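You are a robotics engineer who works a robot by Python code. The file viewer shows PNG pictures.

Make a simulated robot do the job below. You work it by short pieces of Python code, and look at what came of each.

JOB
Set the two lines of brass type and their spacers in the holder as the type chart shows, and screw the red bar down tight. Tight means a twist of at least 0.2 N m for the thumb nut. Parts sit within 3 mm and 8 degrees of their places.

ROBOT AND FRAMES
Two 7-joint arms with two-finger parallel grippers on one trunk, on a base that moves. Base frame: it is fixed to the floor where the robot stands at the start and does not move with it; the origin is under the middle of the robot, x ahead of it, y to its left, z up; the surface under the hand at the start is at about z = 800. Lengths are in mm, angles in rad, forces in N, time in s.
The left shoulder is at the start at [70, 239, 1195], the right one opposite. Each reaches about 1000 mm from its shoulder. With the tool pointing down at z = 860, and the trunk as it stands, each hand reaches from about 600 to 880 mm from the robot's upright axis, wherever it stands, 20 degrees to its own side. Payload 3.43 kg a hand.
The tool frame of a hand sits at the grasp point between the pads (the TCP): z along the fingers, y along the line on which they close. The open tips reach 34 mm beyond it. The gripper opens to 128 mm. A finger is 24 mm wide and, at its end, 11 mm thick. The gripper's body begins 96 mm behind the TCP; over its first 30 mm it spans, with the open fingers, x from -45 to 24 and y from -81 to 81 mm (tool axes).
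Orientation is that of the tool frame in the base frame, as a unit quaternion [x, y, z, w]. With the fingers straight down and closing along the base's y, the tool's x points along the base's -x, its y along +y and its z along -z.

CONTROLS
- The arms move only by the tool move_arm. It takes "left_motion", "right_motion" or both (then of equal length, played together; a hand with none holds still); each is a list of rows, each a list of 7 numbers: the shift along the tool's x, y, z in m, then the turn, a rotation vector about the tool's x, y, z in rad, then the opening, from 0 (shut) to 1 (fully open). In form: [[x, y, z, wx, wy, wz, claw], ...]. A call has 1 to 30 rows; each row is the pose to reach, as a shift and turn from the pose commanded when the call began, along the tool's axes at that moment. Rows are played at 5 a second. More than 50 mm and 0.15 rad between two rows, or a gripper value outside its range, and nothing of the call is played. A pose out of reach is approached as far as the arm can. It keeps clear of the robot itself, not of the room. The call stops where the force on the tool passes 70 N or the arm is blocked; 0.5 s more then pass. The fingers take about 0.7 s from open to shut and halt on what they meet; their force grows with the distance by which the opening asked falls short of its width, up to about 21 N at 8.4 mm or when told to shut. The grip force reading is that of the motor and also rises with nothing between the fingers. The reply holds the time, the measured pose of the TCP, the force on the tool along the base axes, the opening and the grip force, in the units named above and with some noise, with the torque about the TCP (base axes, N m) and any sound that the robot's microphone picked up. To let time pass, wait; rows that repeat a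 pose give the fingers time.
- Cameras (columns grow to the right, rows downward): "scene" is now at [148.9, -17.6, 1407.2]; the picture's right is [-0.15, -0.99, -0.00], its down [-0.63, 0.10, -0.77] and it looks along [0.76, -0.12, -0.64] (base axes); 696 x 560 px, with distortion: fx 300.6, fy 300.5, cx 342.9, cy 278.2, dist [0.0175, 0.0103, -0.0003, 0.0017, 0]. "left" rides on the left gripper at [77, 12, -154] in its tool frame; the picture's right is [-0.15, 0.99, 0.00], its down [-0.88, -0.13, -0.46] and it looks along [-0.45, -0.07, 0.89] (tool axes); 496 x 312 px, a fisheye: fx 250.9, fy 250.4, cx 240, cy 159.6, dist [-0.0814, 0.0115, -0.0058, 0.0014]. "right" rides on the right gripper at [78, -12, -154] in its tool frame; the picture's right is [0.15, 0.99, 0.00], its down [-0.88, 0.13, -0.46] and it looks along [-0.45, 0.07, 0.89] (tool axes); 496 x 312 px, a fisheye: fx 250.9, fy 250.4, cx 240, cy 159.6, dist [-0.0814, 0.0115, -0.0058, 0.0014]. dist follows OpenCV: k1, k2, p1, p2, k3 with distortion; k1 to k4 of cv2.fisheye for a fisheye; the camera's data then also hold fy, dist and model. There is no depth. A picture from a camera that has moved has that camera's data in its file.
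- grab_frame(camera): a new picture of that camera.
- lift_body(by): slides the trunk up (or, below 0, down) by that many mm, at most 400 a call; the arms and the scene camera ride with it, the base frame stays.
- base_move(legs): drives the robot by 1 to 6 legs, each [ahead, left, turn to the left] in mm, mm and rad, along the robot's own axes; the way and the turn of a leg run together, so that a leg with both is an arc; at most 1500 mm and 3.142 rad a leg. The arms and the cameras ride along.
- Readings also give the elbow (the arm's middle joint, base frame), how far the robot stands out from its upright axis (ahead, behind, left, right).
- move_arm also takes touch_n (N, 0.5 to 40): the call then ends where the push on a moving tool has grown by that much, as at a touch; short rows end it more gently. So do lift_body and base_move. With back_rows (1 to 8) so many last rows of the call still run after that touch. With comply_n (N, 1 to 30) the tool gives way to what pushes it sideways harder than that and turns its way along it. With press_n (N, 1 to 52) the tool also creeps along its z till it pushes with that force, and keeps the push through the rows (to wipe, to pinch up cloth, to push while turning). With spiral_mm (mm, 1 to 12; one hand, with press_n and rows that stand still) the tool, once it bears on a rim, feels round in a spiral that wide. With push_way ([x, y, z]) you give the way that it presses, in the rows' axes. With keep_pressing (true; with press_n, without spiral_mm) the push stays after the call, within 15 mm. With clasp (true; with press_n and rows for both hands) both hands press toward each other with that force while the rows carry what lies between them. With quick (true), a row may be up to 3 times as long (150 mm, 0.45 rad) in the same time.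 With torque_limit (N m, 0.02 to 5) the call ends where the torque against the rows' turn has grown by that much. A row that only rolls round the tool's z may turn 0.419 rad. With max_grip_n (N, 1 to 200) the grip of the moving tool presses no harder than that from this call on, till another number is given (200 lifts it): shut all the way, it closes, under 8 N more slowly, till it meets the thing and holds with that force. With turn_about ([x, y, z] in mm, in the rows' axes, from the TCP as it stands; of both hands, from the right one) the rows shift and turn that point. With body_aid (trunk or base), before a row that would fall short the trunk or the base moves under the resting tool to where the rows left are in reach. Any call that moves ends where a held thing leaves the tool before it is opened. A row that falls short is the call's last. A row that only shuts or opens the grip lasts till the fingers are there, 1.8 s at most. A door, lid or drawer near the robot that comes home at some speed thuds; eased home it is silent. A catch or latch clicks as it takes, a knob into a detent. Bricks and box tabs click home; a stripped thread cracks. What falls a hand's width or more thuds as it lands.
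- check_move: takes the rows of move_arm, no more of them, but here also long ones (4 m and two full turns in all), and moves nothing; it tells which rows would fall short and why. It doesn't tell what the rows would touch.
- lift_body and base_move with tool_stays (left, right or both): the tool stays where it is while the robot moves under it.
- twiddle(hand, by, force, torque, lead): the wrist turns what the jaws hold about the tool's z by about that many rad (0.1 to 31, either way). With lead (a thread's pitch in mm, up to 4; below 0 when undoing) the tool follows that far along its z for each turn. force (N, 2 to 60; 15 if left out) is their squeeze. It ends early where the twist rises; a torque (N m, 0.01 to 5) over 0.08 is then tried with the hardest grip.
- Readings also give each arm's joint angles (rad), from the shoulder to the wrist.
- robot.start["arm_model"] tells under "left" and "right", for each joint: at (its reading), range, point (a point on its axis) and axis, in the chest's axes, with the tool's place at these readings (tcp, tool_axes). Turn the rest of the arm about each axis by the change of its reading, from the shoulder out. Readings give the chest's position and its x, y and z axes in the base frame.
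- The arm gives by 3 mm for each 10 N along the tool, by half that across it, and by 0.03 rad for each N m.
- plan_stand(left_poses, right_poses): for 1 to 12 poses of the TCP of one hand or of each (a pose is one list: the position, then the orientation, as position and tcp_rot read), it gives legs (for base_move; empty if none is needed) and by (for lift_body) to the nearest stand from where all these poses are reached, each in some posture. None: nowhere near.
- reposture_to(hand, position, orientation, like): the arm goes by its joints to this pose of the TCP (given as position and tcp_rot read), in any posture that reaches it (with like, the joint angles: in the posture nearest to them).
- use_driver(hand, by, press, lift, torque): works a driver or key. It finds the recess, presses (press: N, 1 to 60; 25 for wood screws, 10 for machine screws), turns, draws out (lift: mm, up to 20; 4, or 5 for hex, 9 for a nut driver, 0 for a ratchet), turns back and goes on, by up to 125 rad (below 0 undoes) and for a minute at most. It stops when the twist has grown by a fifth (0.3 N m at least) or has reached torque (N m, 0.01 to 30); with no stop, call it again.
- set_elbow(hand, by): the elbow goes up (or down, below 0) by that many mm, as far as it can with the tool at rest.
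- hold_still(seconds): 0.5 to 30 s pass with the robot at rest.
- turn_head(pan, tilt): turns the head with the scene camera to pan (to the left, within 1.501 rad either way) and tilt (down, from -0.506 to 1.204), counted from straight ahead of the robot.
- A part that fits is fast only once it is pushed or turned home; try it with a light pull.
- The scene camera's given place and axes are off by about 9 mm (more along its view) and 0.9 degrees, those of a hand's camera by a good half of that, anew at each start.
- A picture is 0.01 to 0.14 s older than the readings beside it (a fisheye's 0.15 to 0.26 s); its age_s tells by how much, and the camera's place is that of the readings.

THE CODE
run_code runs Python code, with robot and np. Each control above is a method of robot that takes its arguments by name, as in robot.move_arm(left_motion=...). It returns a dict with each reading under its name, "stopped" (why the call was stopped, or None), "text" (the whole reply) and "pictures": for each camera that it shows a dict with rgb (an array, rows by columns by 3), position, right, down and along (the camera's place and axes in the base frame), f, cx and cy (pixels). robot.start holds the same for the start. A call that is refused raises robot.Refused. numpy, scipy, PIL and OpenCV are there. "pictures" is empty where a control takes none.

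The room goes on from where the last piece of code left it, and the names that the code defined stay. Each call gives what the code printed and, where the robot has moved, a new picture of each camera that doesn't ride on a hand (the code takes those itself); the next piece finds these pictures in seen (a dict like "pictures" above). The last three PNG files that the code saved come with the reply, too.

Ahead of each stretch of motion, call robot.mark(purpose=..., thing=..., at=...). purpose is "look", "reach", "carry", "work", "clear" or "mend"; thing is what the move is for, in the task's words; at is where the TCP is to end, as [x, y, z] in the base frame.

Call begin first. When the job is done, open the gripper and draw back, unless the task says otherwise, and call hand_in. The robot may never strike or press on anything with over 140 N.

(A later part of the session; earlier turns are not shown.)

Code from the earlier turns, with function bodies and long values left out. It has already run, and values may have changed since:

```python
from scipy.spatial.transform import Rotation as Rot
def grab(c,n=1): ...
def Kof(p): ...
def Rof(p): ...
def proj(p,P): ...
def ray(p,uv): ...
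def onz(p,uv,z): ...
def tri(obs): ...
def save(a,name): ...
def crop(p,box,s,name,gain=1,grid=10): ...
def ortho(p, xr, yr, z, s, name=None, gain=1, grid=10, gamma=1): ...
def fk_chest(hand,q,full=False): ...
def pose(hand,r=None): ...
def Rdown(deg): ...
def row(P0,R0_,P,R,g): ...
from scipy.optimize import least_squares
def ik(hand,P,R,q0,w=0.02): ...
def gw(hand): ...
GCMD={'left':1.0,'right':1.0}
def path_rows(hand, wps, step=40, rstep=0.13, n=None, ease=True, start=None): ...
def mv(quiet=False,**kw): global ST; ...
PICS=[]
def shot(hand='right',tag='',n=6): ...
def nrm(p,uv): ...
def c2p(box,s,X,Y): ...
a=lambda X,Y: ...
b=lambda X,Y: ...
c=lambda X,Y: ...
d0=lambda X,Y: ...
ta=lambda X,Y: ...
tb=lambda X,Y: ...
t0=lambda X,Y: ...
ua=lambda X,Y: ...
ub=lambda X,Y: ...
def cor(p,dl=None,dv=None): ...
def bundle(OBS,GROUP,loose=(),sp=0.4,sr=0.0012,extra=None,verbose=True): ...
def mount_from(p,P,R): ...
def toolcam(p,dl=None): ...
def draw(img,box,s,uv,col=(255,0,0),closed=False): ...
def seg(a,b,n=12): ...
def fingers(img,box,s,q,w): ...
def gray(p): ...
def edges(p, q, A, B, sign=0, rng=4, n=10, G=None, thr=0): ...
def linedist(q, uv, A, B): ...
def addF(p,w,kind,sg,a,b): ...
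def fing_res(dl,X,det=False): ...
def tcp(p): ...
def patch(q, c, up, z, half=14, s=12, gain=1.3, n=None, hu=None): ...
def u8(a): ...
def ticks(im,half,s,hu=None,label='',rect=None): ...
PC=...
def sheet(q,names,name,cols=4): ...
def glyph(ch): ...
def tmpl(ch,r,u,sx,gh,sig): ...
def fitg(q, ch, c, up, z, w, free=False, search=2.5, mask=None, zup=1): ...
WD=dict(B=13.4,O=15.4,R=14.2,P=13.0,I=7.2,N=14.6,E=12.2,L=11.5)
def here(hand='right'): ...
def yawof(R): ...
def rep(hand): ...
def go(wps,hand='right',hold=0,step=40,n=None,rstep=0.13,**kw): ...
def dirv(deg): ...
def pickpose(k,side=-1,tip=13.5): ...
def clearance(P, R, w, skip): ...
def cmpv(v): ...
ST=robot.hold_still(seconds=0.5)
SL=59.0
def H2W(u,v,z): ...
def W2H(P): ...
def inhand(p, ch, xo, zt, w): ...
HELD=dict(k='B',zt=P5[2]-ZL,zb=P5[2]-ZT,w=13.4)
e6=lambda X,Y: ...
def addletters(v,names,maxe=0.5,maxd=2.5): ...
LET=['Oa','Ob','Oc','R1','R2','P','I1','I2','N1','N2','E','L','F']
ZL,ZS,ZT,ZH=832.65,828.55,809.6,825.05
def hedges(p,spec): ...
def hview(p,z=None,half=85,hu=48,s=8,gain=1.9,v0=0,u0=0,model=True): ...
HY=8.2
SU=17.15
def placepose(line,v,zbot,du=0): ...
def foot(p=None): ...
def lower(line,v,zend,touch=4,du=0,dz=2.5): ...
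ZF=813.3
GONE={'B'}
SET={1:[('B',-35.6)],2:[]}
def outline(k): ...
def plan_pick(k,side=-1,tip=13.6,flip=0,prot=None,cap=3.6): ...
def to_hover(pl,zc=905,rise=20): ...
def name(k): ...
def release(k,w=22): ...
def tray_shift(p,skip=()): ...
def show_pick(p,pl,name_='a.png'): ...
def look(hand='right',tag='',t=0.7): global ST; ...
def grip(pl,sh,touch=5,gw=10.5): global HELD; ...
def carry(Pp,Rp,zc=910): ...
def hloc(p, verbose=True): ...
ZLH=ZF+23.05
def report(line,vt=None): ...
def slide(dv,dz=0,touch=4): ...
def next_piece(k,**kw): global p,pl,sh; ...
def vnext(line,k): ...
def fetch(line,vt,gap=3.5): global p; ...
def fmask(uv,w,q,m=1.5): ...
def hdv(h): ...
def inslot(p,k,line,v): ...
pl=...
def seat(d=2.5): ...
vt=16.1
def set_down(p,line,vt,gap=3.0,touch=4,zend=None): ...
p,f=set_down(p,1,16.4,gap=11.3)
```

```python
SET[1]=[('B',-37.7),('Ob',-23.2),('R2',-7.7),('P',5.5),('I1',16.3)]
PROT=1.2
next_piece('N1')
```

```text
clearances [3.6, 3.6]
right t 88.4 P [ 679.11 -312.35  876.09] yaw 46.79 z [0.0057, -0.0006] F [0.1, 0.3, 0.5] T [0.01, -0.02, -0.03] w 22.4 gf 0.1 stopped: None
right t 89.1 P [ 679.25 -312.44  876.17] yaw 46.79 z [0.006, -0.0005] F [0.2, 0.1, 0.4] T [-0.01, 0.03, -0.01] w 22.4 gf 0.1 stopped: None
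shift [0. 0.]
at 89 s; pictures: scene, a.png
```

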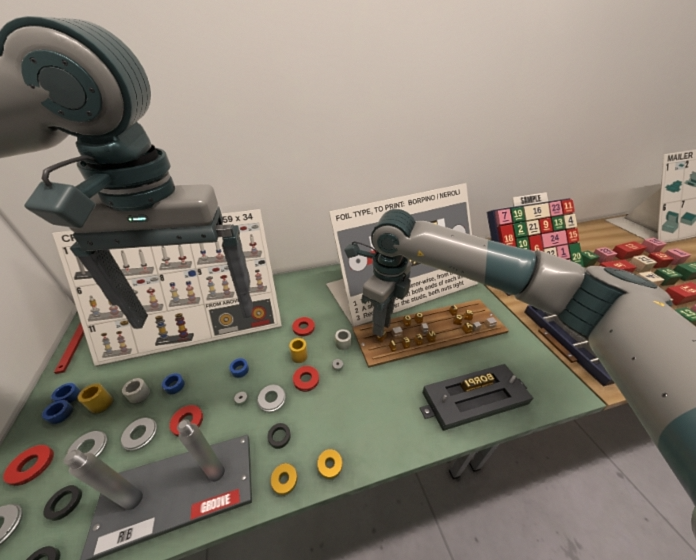

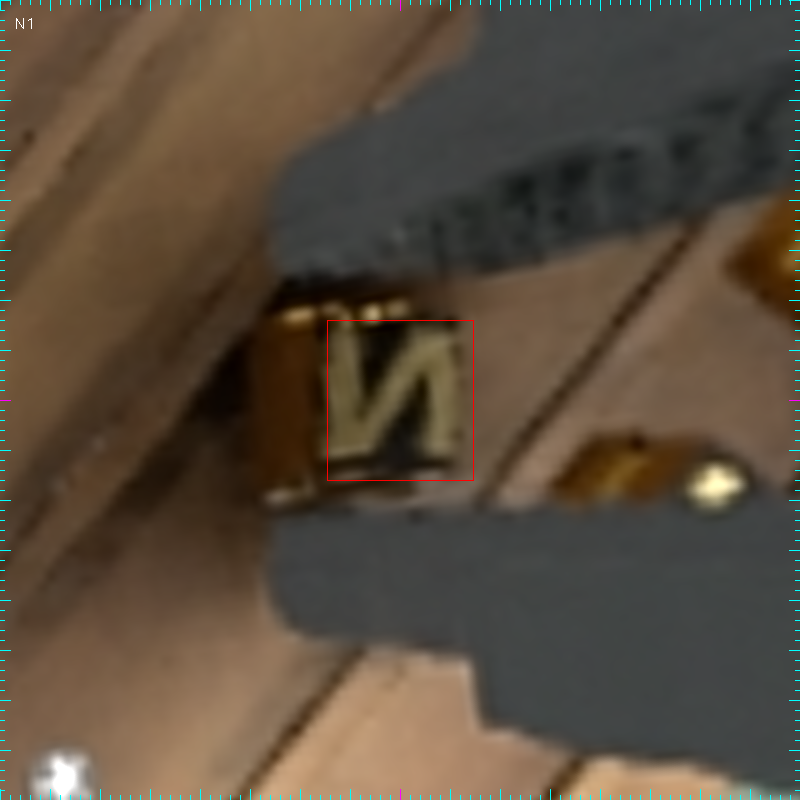

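```python
x,e=fitg(cor(p),'N',PC['N1'][:2],PC['N1'][2],ZL,14.6,search=2);sh=x[:2]-PC['N1'][:2];print(x,e,sh)
assert np.linalg.norm(sh)<2.5
vt=vnext(1,'N');fetch(1,vt)
```

```text
[ 677.23 -316.29  -44.4     1.08   13.3 ] 0.6036890149116516 [ 1.01 -0.17]
right t 90.5 P [ 680.82 -310.9   858.12] yaw 46.83 z [-0.003, -0.0013] F [-0.2, -0.7, -0.4] T [0.0, -0.02, 0.01] w 22.4 gf 0.1 stopped: None
right t 91.4 P [ 681.32 -310.29  857.3 ] yaw 46.71 z [0.0031, -0.0006] F [0.3, -0.5, 1.4] T [-0.02, 0.0, -0.01] w 15.3 gf 12.5 stopped: None
right t 94.1 P [ 517.08 -435.21  878.46] yaw 98.20 z [-0.0036, -0.0019] F [-0.2, -0.2, 0.1] T [-0.02, 0.01, -0.02] w 15.3 gf 12.0 stopped: None
{'du': 0.61, 'slope': -0.0017, 'half': 41.75, 'L': 100.49, 'L2': 100.19} 27 12
in hand [-6.27 -0.89 24.65] 1.1 0.63 planned x -5.9 zt 24.6
foot (true) [ 17.52  28.55 830.71] w 15.3
at 95 s; pictures: scene, a.png
```

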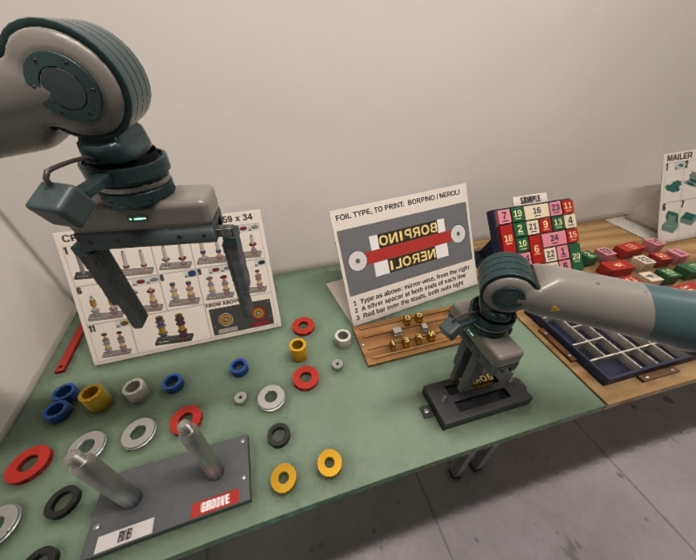

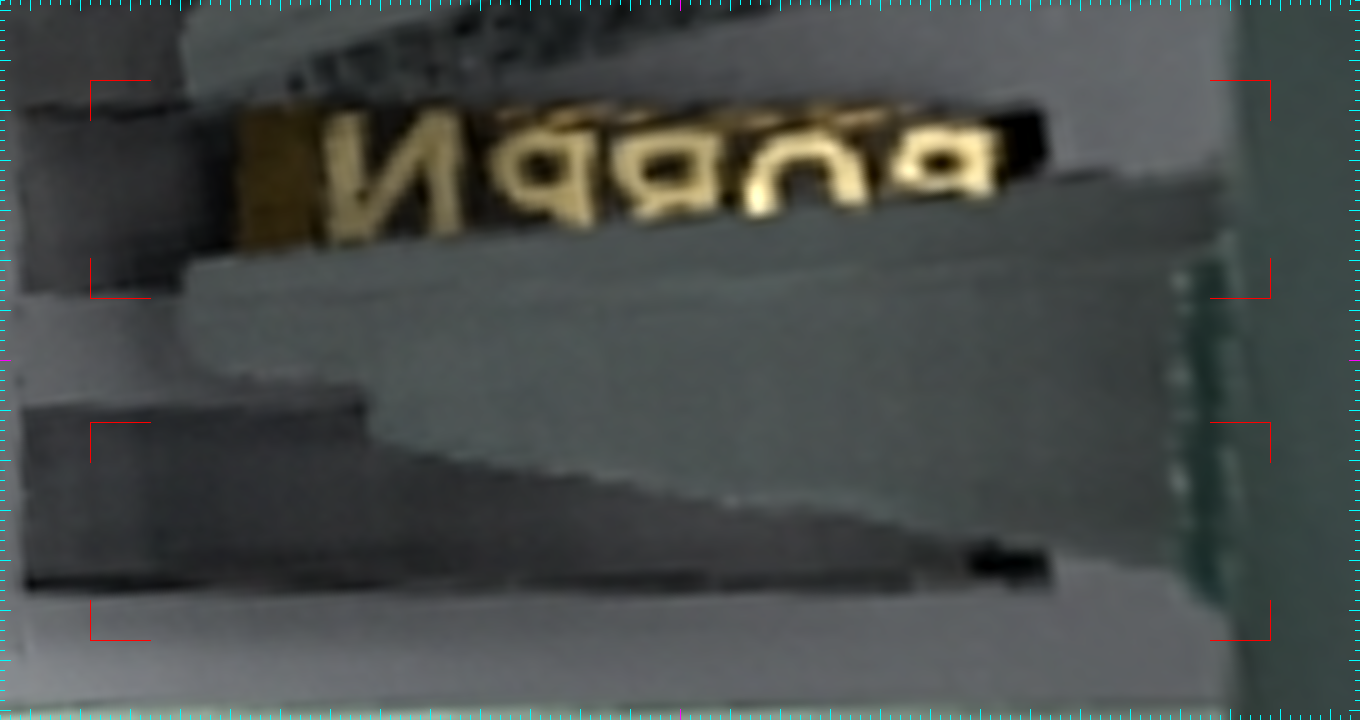

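```python
p,f=set_down(p,1,vt,gap=2.8)
```

```text
right t 96.5 P [ 516.   -435.54  861.44] yaw 98.17 z [-0.0006, 0.0019] F [0.8, 0.6, -0.8] T [0.0, -0.07, 0.02] w 15.3 gf 12.6 stopped: None
{'du': 0.2, 'slope': -0.0002, 'half': 41.92, 'L': 100.83, 'L2': 100.34} 27 11
foot (true) [ 16.9   28.12 814.77] aim 27.6 F [1.0, -0.2, -0.6]
in hand (array([-6.37, -0.72, 24.65]), np.float64(1.0799227086385486), 0.6010521650314331)
   R2 [17.56 -9.08  0.37] 0.39 was -7.7
   P [17.43  4.02  0.36] 0.31 was 5.5
   I1 [17.24 14.83  2.31] 0.3 was 16.3
at 97 s; pictures: scene, a.png
```

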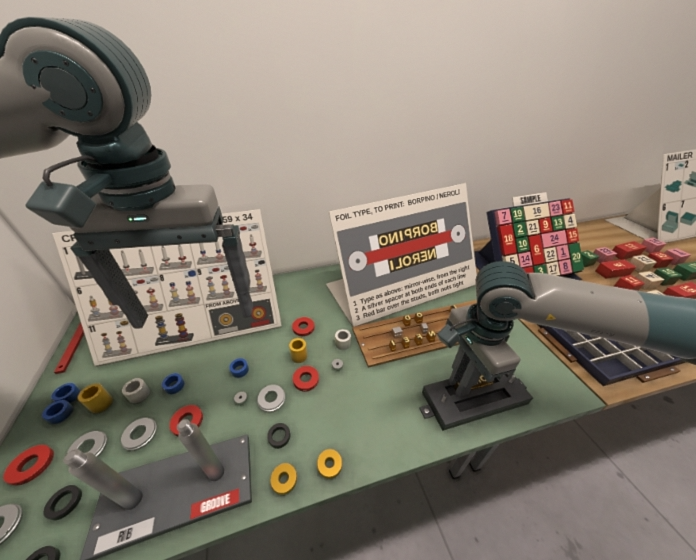

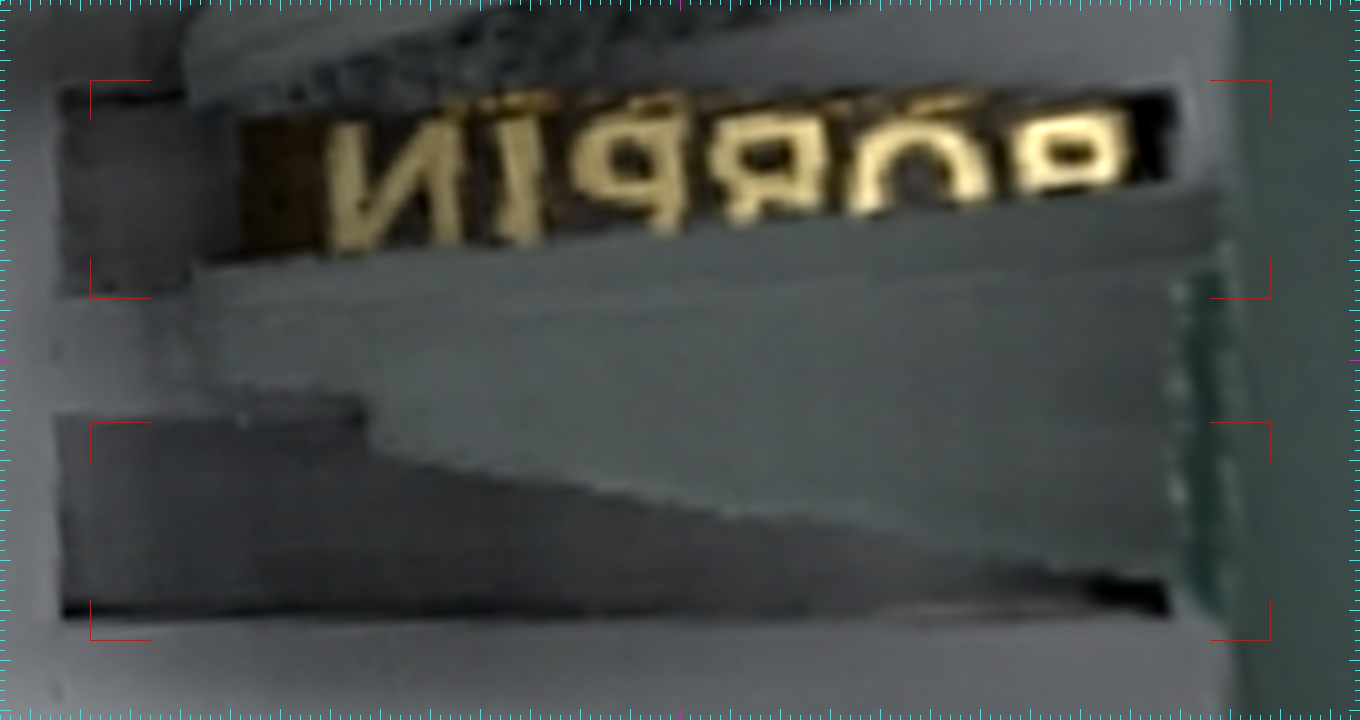

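```python
def hfix(p,verbose=False):
    # corrects the picture's camera place (u, v, z, yaw) so that the holder lies on its model
    p=dict(p);tq=toolcam(p);w=p['st'][p['hand']+'_grip_width'];Gg=p['rgb'][...,1]-.5*(p['rgb'][...,0]+p['rgb'][...,2])+.3*gray(p)
    tot=np.zeros(4)
    for it in range(2):
        q=cor(p);vc=W2H(q['position'])[1];uc=W2H(q['position'])[0];E=[]
        def ed(nm,A,B,rng,G=None,n=24,sign=0,wt=1):
            A=H2W(*A,ZH);B=H2W(*B,ZH)
            e=edges(p,q,A,B,rng=rng,n=n,G=G,thr=1.2,sign=sign);e=e[(e[:,1]>6)&(e[:,0]>4)&(e[:,0]<490)]
            if len(e): e=e[fmask(e,w,tq)]
            if len(e)>2: E.append((nm,A,B,e,wt))
        r=4 if it==0 else 2
        if uc>-40: ed('N',(-41.7,-95),(-41.7,95),r,Gg,40)
        ed('F',(41.7,-95),(41.7,95),r,Gg,40)
        for nm,u0,u1 in (('s2',-26,-9),('s1',9,26)):
            if nm+'L' not in HSKIP: ed(nm+'L',(u0,SL),(u1,SL),r-.5,n=9,sign=-1,wt=1.5)
            if nm+'R' not in HSKIP and vc<75: ed(nm+'R',(u0,-SL),(u1,-SL),r-.5,n=9,sign=1)
        ed('R',(-38,-99.2),(38,-99.2),r,Gg)
        if vc<97: ed('L',(-38,99.2),(-14,99.2),r,Gg,8);ed('L2',(14,99.2),(38,99.2),r,Gg,8)
        def mod(x):
            c=q['position'];Rz=Rot.from_rotvec([0,0,x[3]/100]).as_matrix();qq=dict(p);Pt=tcp(p)[0]
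            qq['position']=Pt+Rz@(p['position']-Pt)+x[0]*dirv(HY)+x[1]*dirv(HY+90)+[0,0,x[2]]
            for k in ('right','down','along'): qq[k]=Rz@p[k]
            return qq
        def res(x,det=False):
            qq=cor(mod(x));D=[linedist(qq,e,A,B)*wt for nm,A,B,e,wt in E]
            if det: return {E[i][0]:(round(float(np.median(d)),2),len(d)) for i,d in enumerate(D)}
            return np.r_[np.concatenate(D)/.35,(x+tot)/[1.5,1.5,1.0,.3]]
        s=least_squares(res,np.zeros(4),loss='soft_l1');det=res(s.x,True);p=mod(s.x);tot+=s.x
    if verbose: print('fix',tot,det)
    return p
HSKIP=set()
for v in PICS:
    if 'slot' in v['tag'] or 'down' in v['tag'] or 'floor' in v['tag']:
        vv=hfix(v,True);P,R=tcp(vv);print('   ',v['tag'],W2H(P),round(P[2],2),[ (k,round(float(inslot(vv,k,1,x)[0][1]),2)) for k,x in SET[1] if x<W2H(P)[1]-18 and 'down' in v['tag']])
```

```text
fix [-0.05  0.06  0.02 -0.01] {'N': (0.01, 35), 'F': (-0.01, 22), 's2L': (-0.01, 9), 's1L': (-0.02, 9), 's1R': (0.18, 5), 'R': (-0.02, 5)}
    B over slot [ 17.15 -27.65] 877.01 []
fix [-0.4  -1.21  0.33 -0.03] {'N': (0.0, 35), 'F': (-0.01, 21), 's2L': (-0.01, 9), 's1L': (-0.01, 9), 's1R': (-0.02, 5), 'R': (0.18, 4)}
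    B down [ 17.76 -29.96] 861.21 []
fix [-0.01 -0.5  -0.14 -0.09] {'N': (0.01, 35), 'F': (-0.03, 21), 's2L': (-0.01, 9), 's1L': (-0.02, 9), 's1R': (-0.03, 5), 'R': (0.17, 4)}
    B floor [ 17.7  -29.88] 860.52 []
fix [-0.74 -0.77  0.   -0.04] {'N': (0.02, 36), 'F': (-0.01, 21), 's2L': (-0.16, 9), 's1L': (0.14, 9), 's1R': (0.08, 4), 'R': (0.08, 5), 'L2': (-0.06, 4)}
    Ob over slot [ 17.14 -13.76] 876.34 []
fix [ 0.02 -0.36 -0.95  0.07] {'N': (-0.0, 34), 'F': (-0.01, 22), 's2L': (0.01, 9), 's1L': (0.02, 9), 's1R': (0.0, 4)}
    Ob down [ 17.14 -16.78] 860.41 [('B', -36.72)]
fix [-0.55 -0.58 -0.34 -0.05] {'N': (0.02, 35), 'F': (-0.0, 21), 's2L': (-0.17, 9), 's1L': (-0.0, 9), 's1R': (0.08, 4), 'R': (0.19, 5)}
    Ob down [ 16.96 -19.23] 860.17 [('B', -37.84)]
fix [-0.08 -0.76 -1.54 -0.08] {'N': (-0.0, 34), 'F': (-0.06, 18), 's2L': (-0.01, 9), 's1L': (0.14, 9), 'L': (-0.11, 8), 'L2': (-0.12, 8)}
    R2 over slot [17.54  1.67] 876.0 []
fix [-1.22  0.36 -0.17  0.16] {'N': (0.03, 35), 'F': (-0.09, 19), 's2L': (0.13, 9), 's1L': (-0.03, 9), 's1R': (0.37, 3), 'L2': (-0.07, 8)}
    R2 down [17.75 -2.84] 859.44 [('B', -38.2), ('Ob', -23.7)]
fix [ 0.72 -0.5   0.07 -0.01] {'N': (0.0, 32), 'F': (0.0, 17), 's2L': (-0.02, 9), 's1L': (0.28, 9), 'L': (-0.18, 8), 'L2': (-0.29, 8)}
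    P over slot [18.48 13.  ] 876.12 []
fix [ 0.35 -0.26 -0.76 -0.03] {'N': (0.01, 32), 'F': (-0.14, 16), 's2L': (-0.02, 9), 's1L': (0.14, 9), 'L': (-0.07, 8), 'L2': (-0.12, 8)}
    P down [18.01 12.47] 863.82 [('B', -38.53), ('Ob', -23.79), ('R2', -8.19)]
fix [-0.27  0.16 -0.94 -0.19] {'N': (0.0, 27), 'F': (0.03, 11), 's2L': (0.02, 9), 's1L': (-0.12, 9)}
    I1 over slot [17.81 36.11] 875.02 []
fix [-0.71 -1.48  0.79 -0.02] {'N': (0.02, 29), 'F': (-0.03, 14), 's2L': (0.13, 9), 's1L': (-0.17, 9)}
    I1 down [17.36 23.44] 860.12 [('B', -38.14), ('Ob', -23.54), ('R2', -7.73)]
fix [-0.55 -0.21 -0.25 -0.2 ] {'N': (0.01, 27), 'F': (0.06, 12), 's2L': (0.28, 9), 's1L': (-0.04, 9)}
    N1 over slot [17.89 35.48] 878.14 []
fix [-0.2  -0.37 -0.98 -0.01] {'N': (0.01, 27), 'F': (0.01, 11), 's2L': (-0.15, 9), 's1L': (0.0, 9)}
    N1 down [17.25 35.06] 861.48 [('B', -38.1), ('Ob', -23.36), ('R2', -7.76), ('P', 5.26), ('I1', 16.01)]
at 97 s; pictures: none, as the robot has not moved
```

```python
def report(line,vt=None):
    p=hfix(look(tag=HELD['k']+' down'));
    if HELD['k'][0]!='S':
        l,a_,e=inhand(p,HELD['k'][0],HELD['x'],HELD['zt'],HELD['w']);print('in hand',l,round(a_,1),round(e,2))
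    f=foot(p);print('foot (true)',f,'aim',vt,'F',ST['right_wrist_force'])
    for k,v in SET[line]:
        if k[0]!='S' and abs(v-f[1])<60: x,e=inslot(p,k,line,v);print('  ',k,x,e,'was',round(v,2))
    save(hview(p,z=ZLH,s=10,half=68,hu=36),'a.png');return p,f
def set_down(p,line,vt,gap=3.0,touch=4,zend=None):
    f=foot(p);P0,R0_=tcp(p);g=GCMD['right'];u=(SU if line==1 else -SU)
    zend=ZF+.6 if zend is None else zend
    pts=[(vt+gap,ZH+2.5),(vt+gap,ZH),(vt+gap,ZH-3),(vt+gap,ZH-6),(vt+gap-min(.6,gap*.2),ZF+2.5)]
    n=max(2,int(np.ceil(abs(gap)/2.5)))
    pts+=[(vt+gap*(1-(i+1)/n),zend+(.5 if i<n-1 else 0)) for i in range(n)]+[(vt,zend)]
    rows=[row(P0,R0_,P0+(u-f[0])*dirv(HY)+(v-f[1])*dirv(HY+90)+[0,0,z-f[2]],R0_,g) for v,z in pts]
    mv(right_motion=rows,touch_n=touch)
    return report(line,vt)
def fetch(line,vt,gap=3.5):
    global p
    if not grip(pl,sh): print('GRIP FAILED');return
    carry(*placepose(line,vt+gap,ZH+4))
    p=hfix(look(tag=HELD['k']+' over slot'),True)
    if HELD['k'][0]!='S':
        l,a_,e=inhand(p,HELD['k'][0],HELD['x'],HELD['zt'],HELD['w']);print('in hand',l,round(a_,1),round(e,2),'planned x',round(HELD['x'],2),'zt',round(HELD['zt'],1))
        if e<.7: HELD['x']=l[0]
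    print('foot (true)',foot(p),'w',ST['right_grip_width'])
    save(hview(p,z=ZH+27,s=10,half=68,hu=36),'a.png')
def tray_shift(p,own=None):
    D=[];tq=toolcam(p);w=p['st']['right_grip_width']
    for k in LET:
        if k in GONE: continue
        uv=proj(cor(p),[[*PC[k][:2],ZL]]);Pt,Rt=tcp(p);l=Rt.T@(np.r_[PC[k][:2],ZL]-Pt)
        if not(25<uv[0,0]<470 and 15<uv[0,1]<210) or np.hypot(l[0],l[1])>110: continue
        if not fmask(uv,w,tq,5)[0]: continue
        try: x,e=fitg(cor(p),k[0],PC[k][:2],PC[k][2],ZL,PC[k][3],search=2)
        except Exception: continue
        if e<(.66 if np.hypot(l[0],l[1])<15 else .52): D.append((k,x[:2]-PC[k][:2],round(e,2),round(float(x[2]-PC[k][2]),1)))
    return D
slide(-1.3,-.6)
SET[1]=[('B',-38.1),('Ob',-23.5),('R2',-7.8),('P',5.3),('I1',16.0),('N1',27.4)]
next_piece('Oa')
```

```text
right t 97.8 P [ 516.01 -435.94  862.45] yaw 98.16 z [-0.0024, -0.0] F [1.4, 1.4, 2.1] T [0.01, -0.01, 0.06] w 15.3 gf 12.3 stopped: None
clearances [3.6, 2.9]
right t 101.6 P [ 718.56 -419.86  876.63] yaw 98.14 z [-0.0052, -0.0059] F [0.3, 0.4, -0.3] T [-0.01, -0.03, 0.0] w 22.2 gf 0.2 stopped: None
right t 102.3 P [ 718.43 -419.76  875.39] yaw 98.14 z [-0.0028, -0.0059] F [0.2, -0.3, 0.2] T [-0.02, 0.0, 0.01] w 22.2 gf 0.1 stopped: None
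('Oa', array([0.76, 0.19]), 0.46, -10.4)
('N2', array([0.73, 0.13]), 0.41, -0.3)
('E', array([0.71, 0.14]), 0.38, 0.3)
('F', array([0.8 , 0.13]), 0.51, 1.9)
shift [0.75 0.16]
at 102 s; pictures: scene, a.png
```

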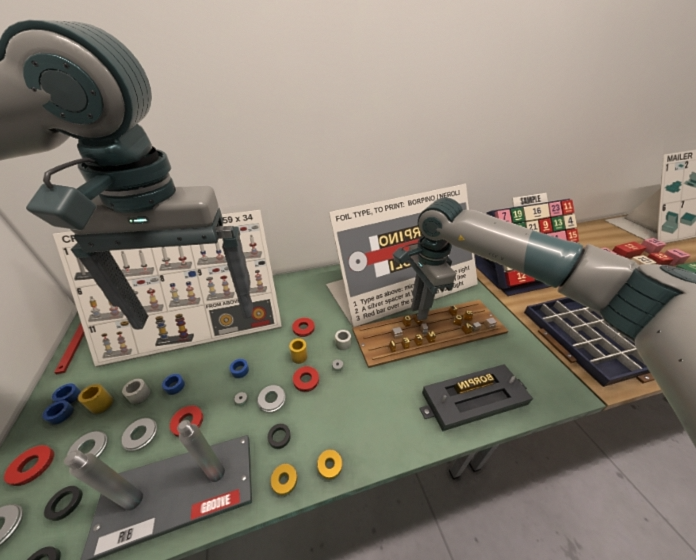

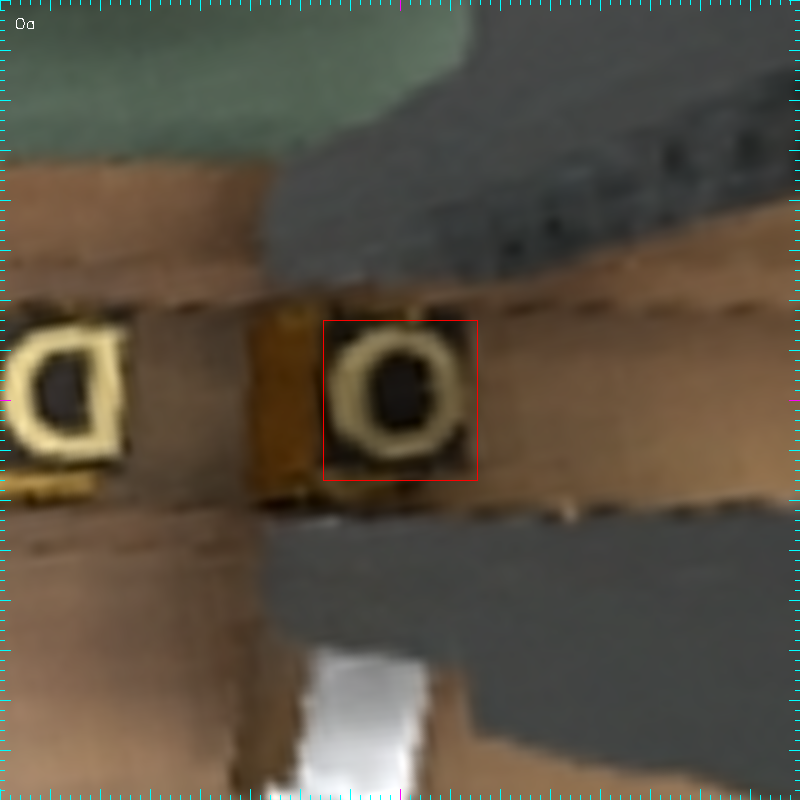

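```python
vt=vnext(1,'O');fetch(1,vt)
```

```text
right t 103.7 P [ 721.6  -417.92  856.64] yaw 98.18 z [-0.0027, 0.0027] F [0.1, -0.3, -0.4] T [0.04, 0.05, -0.06] w 22.2 gf 0.0 stopped: None
right t 104.7 P [ 722.33 -418.    856.18] yaw 98.20 z [0.0039, 0.0028] F [-0.7, 0.0, 0.0] T [-0.01, 0.0, 0.01] w 15.3 gf 11.9 stopped: None
right t 107.0 P [ 513.66 -421.61  876.3 ] yaw 98.07 z [-0.0033, 0.003] F [1.0, 0.1, 0.5] T [0.01, 0.01, -0.02] w 15.3 gf 12.1 stopped: None
fix [-0.87  0.13 -0.03  0.05] {'N': (0.02, 24), 'F': (-0.01, 9), 's2L': (0.11, 9), 's1L': (-0.02, 9)}
in hand [-5.82 -0.54 23.53] 4.7 0.54 planned x -5.5 zt 23.5
foot (true) [ 15.79  44.13 829.8 ] w 15.3
at 108 s; pictures: scene, a.png
```

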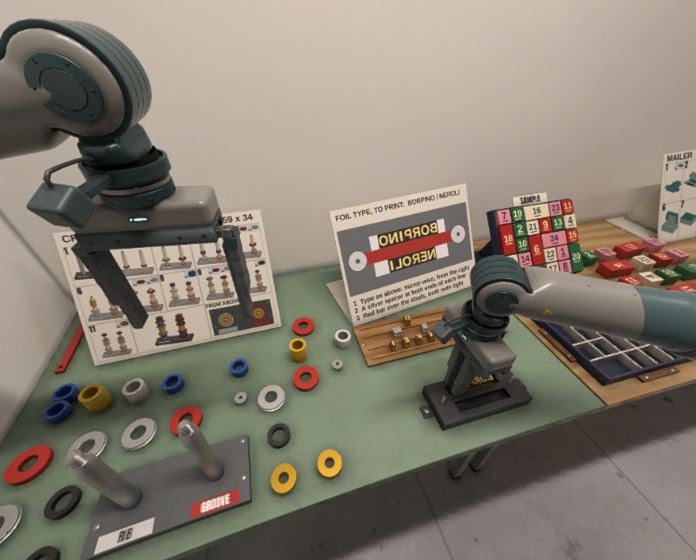

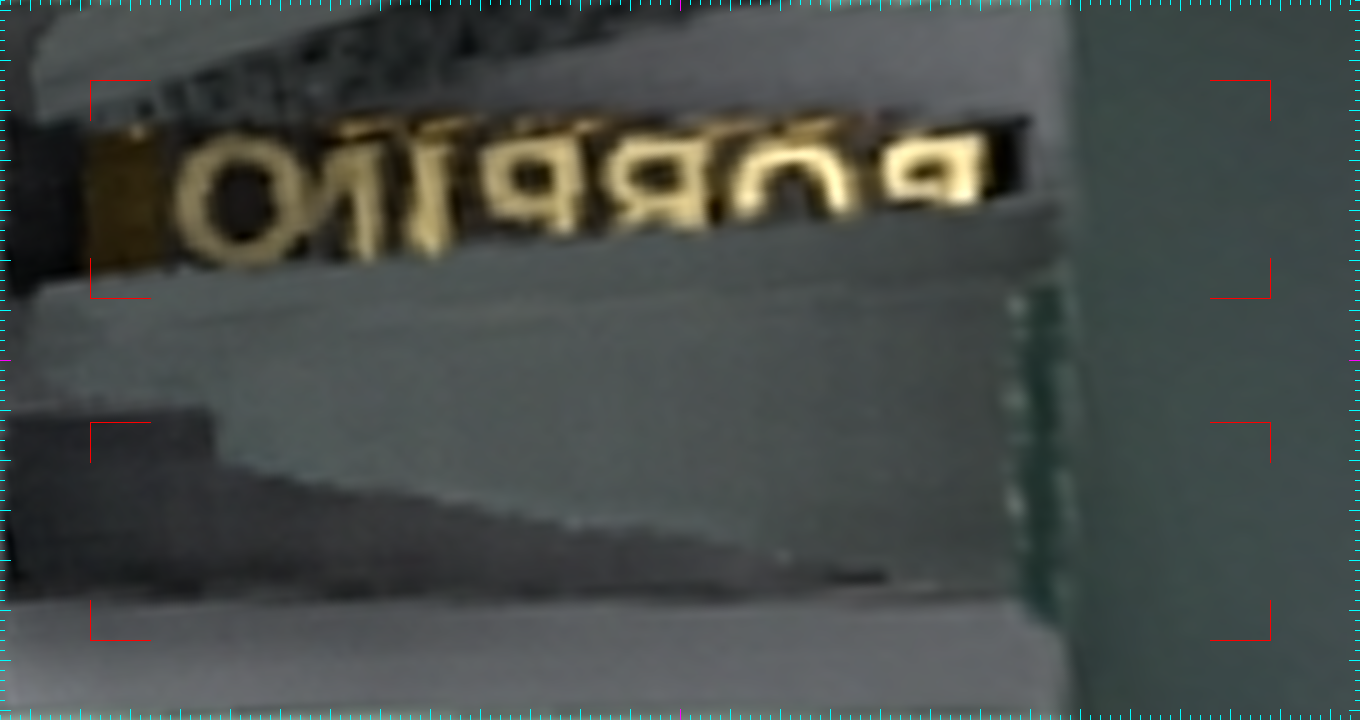

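```python
p,f=set_down(p,1,vt-.3,gap=3.3)
```

```text
right t 109.4 P [ 515.02 -422.71  861.38] yaw 98.13 z [-0.0047, 0.0016] F [-1.6, 0.3, -0.2] T [0.03, 0.08, -0.02] w 15.3 gf 12.6 stopped: None
in hand [-5.73 -0.52 23.54] -4.2 0.5
foot (true) [ 17.7  41.7 814.7] aim 42.1 F [-3.4, 0.6, 0.1]
   R2 [17.29 -8.36 -0.01] 0.37 was -7.8
   P [17.4   3.86  2.67] 0.36 was 5.3
   I1 [16.84 14.52  5.37] 0.23 was 16.0
   N1 [16.85 26.26  3.61] 0.44 was 27.4
at 110 s; pictures: scene, a.png
```

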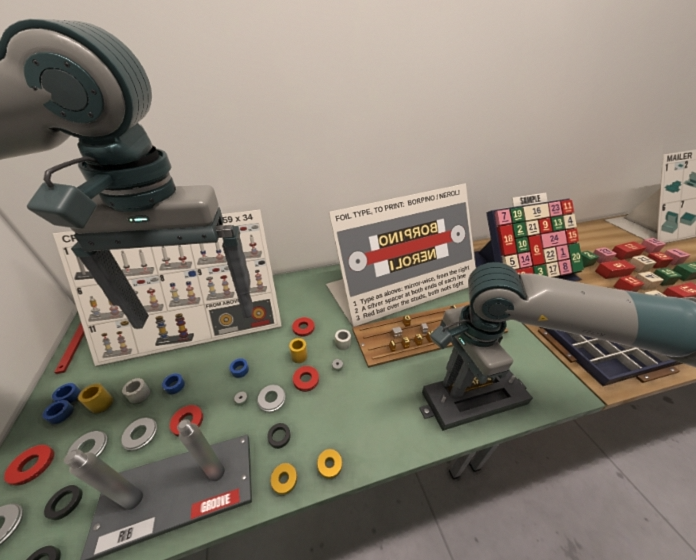

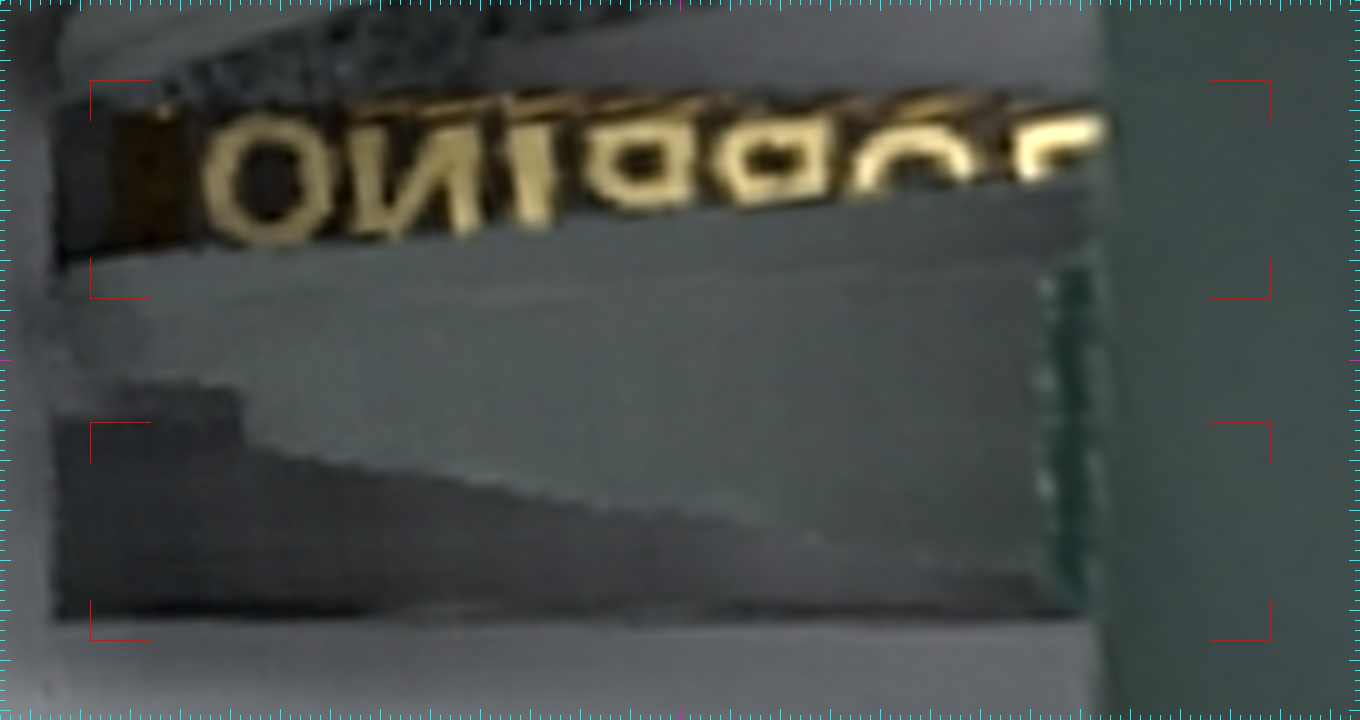

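```python
g=GCMD['right'];mv(right_motion=[[0,-.0004,.0006,0,0,0,g],[0,-.0005,.0012,0,0,0,g]],touch_n=3)
SET[1]=[('B',-38.2),('Ob',-23.6),('R2',-8.4),('P',4.2),('I1',14.9),('N1',26.5),('Oa',41.7)]
release('Oa')
pl=plan_pick('N2');print(pl['cl'],pl['open'],pl['shift']);pl['open']=20.4;pl['shift']=0
to_hover(pl)
p=look(tag='hover N2');rep('right');D=tray_shift(p)
for d_ in D: print(d_)
sh=np.median([d_[1] for d_ in D],0);show_pick(p,pl)
```

```text
right t 110.7 P [ 515.09 -422.96  861.18] yaw 98.10 z [-0.0053, 0.0013] F [-1.8, 1.6, 2.3] T [0.05, 0.02, 0.0] w 15.3 gf 12.1 stopped: None
[0.9, 3.6] 20.499999999999986 -1.3499999999999952
right t 113.3 P [ 655.14 -425.9   876.24] yaw 98.65 z [0.0007, -0.0017] F [-0.5, 0.1, 0.2] T [-0.03, 0.0, 0.0] w 19.4 gf 0.1 stopped: None
right t 114.0 P [ 655.03 -425.85  875.98] yaw 98.64 z [0.0015, -0.002] F [-0.2, 0.3, -0.7] T [0.03, 0.01, 0.02] w 19.4 gf 0.1 stopped: None
('I2', array([0.37, 0.92]), 0.17, 0.0)
('N2', array([0.67, 0.26]), 0.51, 0.2)
('E', array([0.26, 0.72]), 0.36, -0.2)
('F', array([0.37, 0.35]), 0.45, 2.4)
at 114 s; pictures: scene, a.png
```

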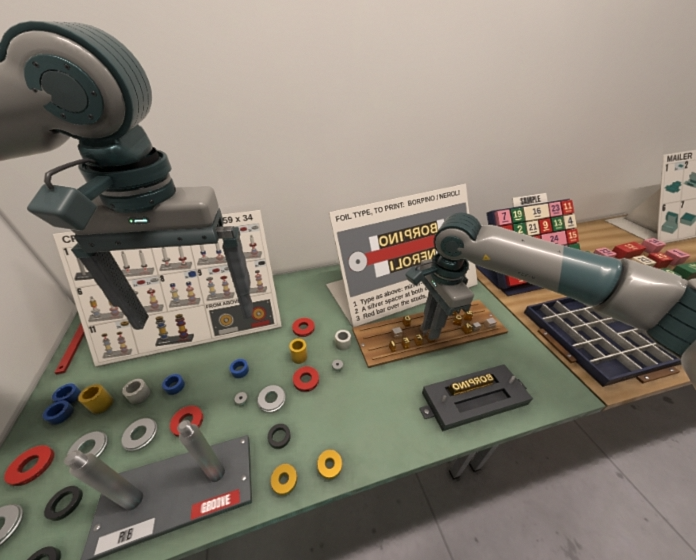

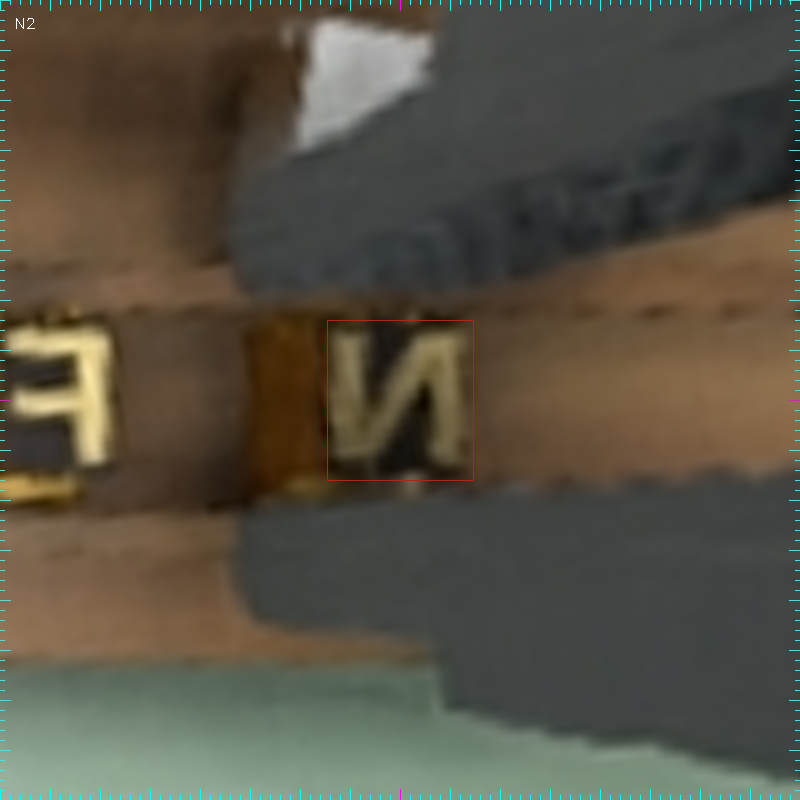

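```python
sh=np.array([.45,.35]);P0,R0_=tcp(p);Pt=pl['P']+[sh[0],sh[1],0];g=GCMD['right']
tipoff=R0_[:,2]*34-np.array([0,0,-34.])
rows=[row(P0,R0_,np.r_[(Pt-tipoff)[:2],z],R0_,g) for z in (873,870,867,ZT+34+20.8)]
mv(right_motion=rows,touch_n=4)
p=look(tag='N2 half');rep('right');D=tray_shift(p)
for d_ in D: print(d_)
sh=np.median([d_[1] for d_ in D],0);P0,R0_=tcp(p)
print('N in tool axes',R0_.T@(np.r_[np.array(PC['N2'][:2])+sh,ZL]-P0),'spacer',R0_.T@(np.r_[np.array(PC['Sn1'][:2])+sh,ZS]-P0))
show_pick(p,pl)
```

```text
right t 115.1 P [ 658.24 -430.37  863.06] yaw 98.55 z [0.001, -0.0044] F [-0.4, 0.2, 0.3] T [0.0, 0.04, -0.03] w 19.4 gf 0.0 stopped: None
right t 115.8 P [ 658.34 -430.11  863.05] yaw 98.55 z [0.0016, -0.0041] F [0.0, -0.6, 0.2] T [0.01, -0.01, -0.03] w 19.4 gf 0.0 stopped: None
('I2', array([ 1.57, -0.84]), 0.19, 0.2)
('E', array([ 1.44, -0.65]), 0.37, 0.2)
('F', array([ 1.39, -0.73]), 0.49, 2.5)
N in tool axes [-4.66 -0.63 30.42] spacer [-2.38 29.2  34.53]
at 116 s; pictures: scene, a.png
```

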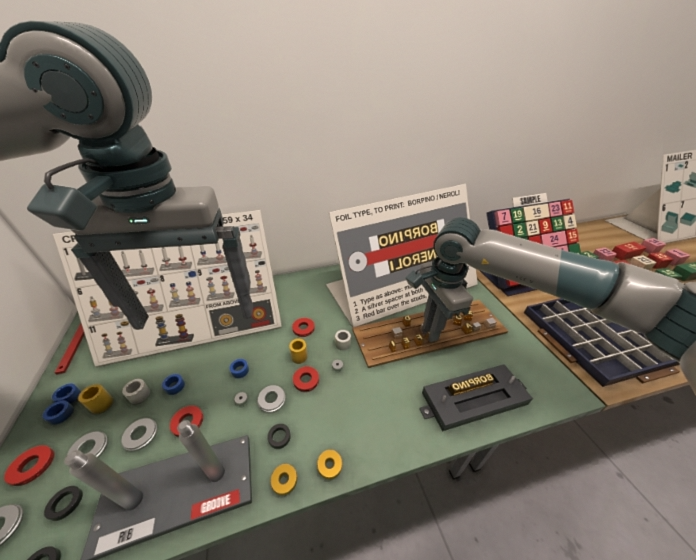

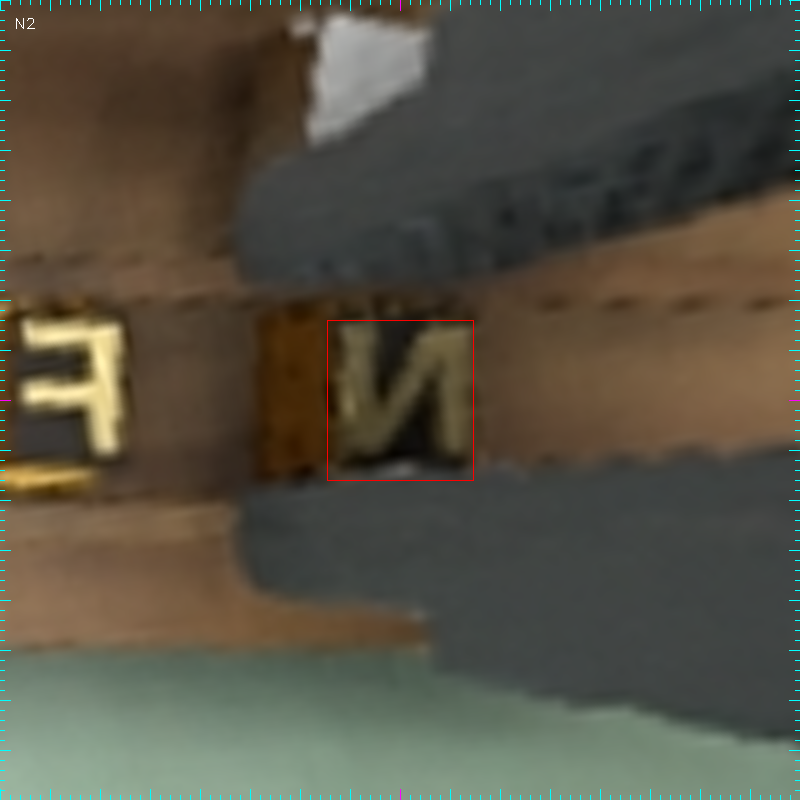

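```python
g=GCMD['right']
mv(right_motion=[[.0011,-.0015,0,0,0,0,g],[.0011,-.0016,.0015,0,0,0,g],[.0011,-.0016,.004,0,0,0,g],[.0011,-.0016,.006,0,0,0,g]],touch_n=4)
def after_grip(k,xo):
    global HELD
    Pg,_=here();HELD=dict(k=k,zt=Pg[2]-(ZS if k[0]=='S' else ZL),zb=Pg[2]-ZT,w=PC[k][3],x=xo);GONE.add(k)
def over_slot(line,vt,gap):
    global p
    carry(*placepose(line,vt+gap,ZH+4))
    p=hfix(look(tag=HELD['k']+' over slot'),True)
    if HELD['k'][0]!='S':
        l,a_,e=inhand(p,HELD['k'][0],HELD['x'],HELD['zt'],HELD['w']);print('in hand',l,round(a_,1),round(e,2),'planned x',round(HELD['x'],2),'zt',round(HELD['zt'],1))
        if e<.7: HELD['x']=l[0]
    print('foot (true)',foot(p),'w',ST['right_grip_width'])
    save(hview(p,z=ZH+27,s=10,half=68,hu=46),'a.png')
if not ST['stopped']:
    mv(right_motion=[[0,.001,0,0,0,0,g],[0,.001,0,0,0,0,15/128],[0,.001,0,0,0,0,10.5/128],[0,.001,0,0,0,0,10.5/128]])
    if 14<ST['right_grip_width']<17:
        after_grip('N2',-5.9);vt=-28.1;over_slot(2,vt,1)
```

```text
right t 117.0 P [ 655.33 -428.11  858.29] yaw 98.59 z [0.0012, -0.0049] F [0.9, -0.1, 0.5] T [-0.04, 0.03, -0.01] w 19.4 gf 0.1 stopped: None
right t 118.3 P [ 656.12 -427.41  857.38] yaw 98.66 z [-0.0001, -0.0011] F [-0.2, -0.1, 0.8] T [0.03, -0.01, 0.01] w 15.5 gf 11.9 stopped: None
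right t 120.3 P [ 492.45 -499.07  874.73] yaw 98.16 z [0.0063, 0.0083] F [-0.4, -0.5, -0.6] T [-0.01, 0.0, -0.02] w 15.5 gf 11.6 stopped: None
fix [ 0.31 -0.81  0.03 -0.11] {'N': (0.0, 22), 'F': (0.03, 30), 's2L': (0.18, 9), 's2R': (-0.11, 3), 's1L': (-0.1, 9), 'R': (-0.74, 4)}
in hand [-5.44 -1.14 24.72] -0.1 0.61 planned x -5.9 zt 24.7
foot (true) [-14.85 -29.4  826.9 ] w 15.5
at 121 s; pictures: scene, a.png
```

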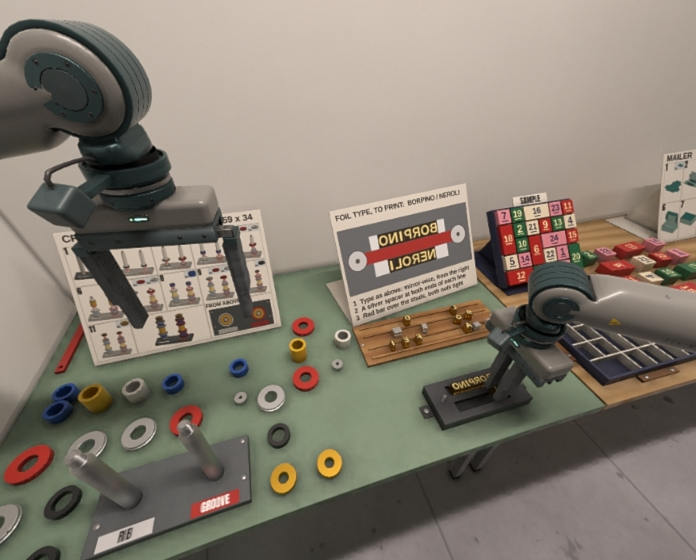

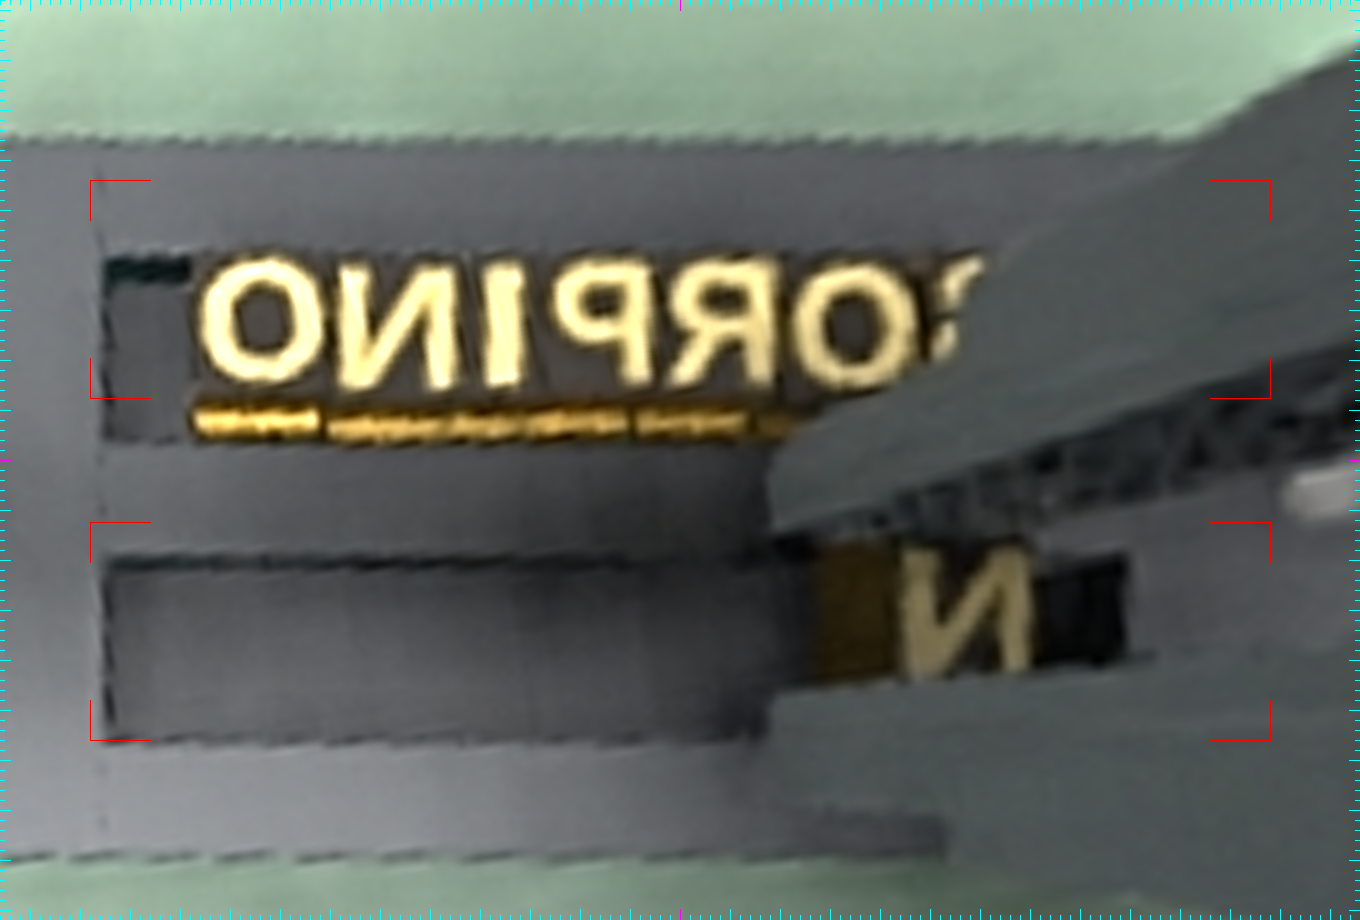

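```python
for k,v in SET[1][1:]: print(k,inslot(p,k,1,v))
PL1=p
p,f=set_down(p,2,vt,gap=0.3)
```

```text
Ob (array([ 16.99, -23.58,  11.14]), 0.33)
R2 (array([17.65, -8.43,  4.  ]), 0.36)
P (array([17.56,  4.1 ,  1.69]), 0.31)
I1 (array([17.34, 14.71, -0.27]), 0.17)
N1 (array([17.1 , 26.32, -0.07]), 0.39)
Oa (array([17.92, 40.95,  0.95]), 0.31)
right t 122.8 P [ 488.87 -495.78  863.84] yaw 98.11 z [0.0114, 0.0057] F [3.3, 0.7, 0.2] T [0.01, -0.13, 0.01] w 15.5 gf 12.1 stopped: None
in hand [-5.52 -1.11 24.72] 0.3 0.62
foot (true) [-17.5  -26.15 815.84] aim -28.1 F [3.4, 0.4, -0.3]
at 124 s; pictures: scene, a.png
```

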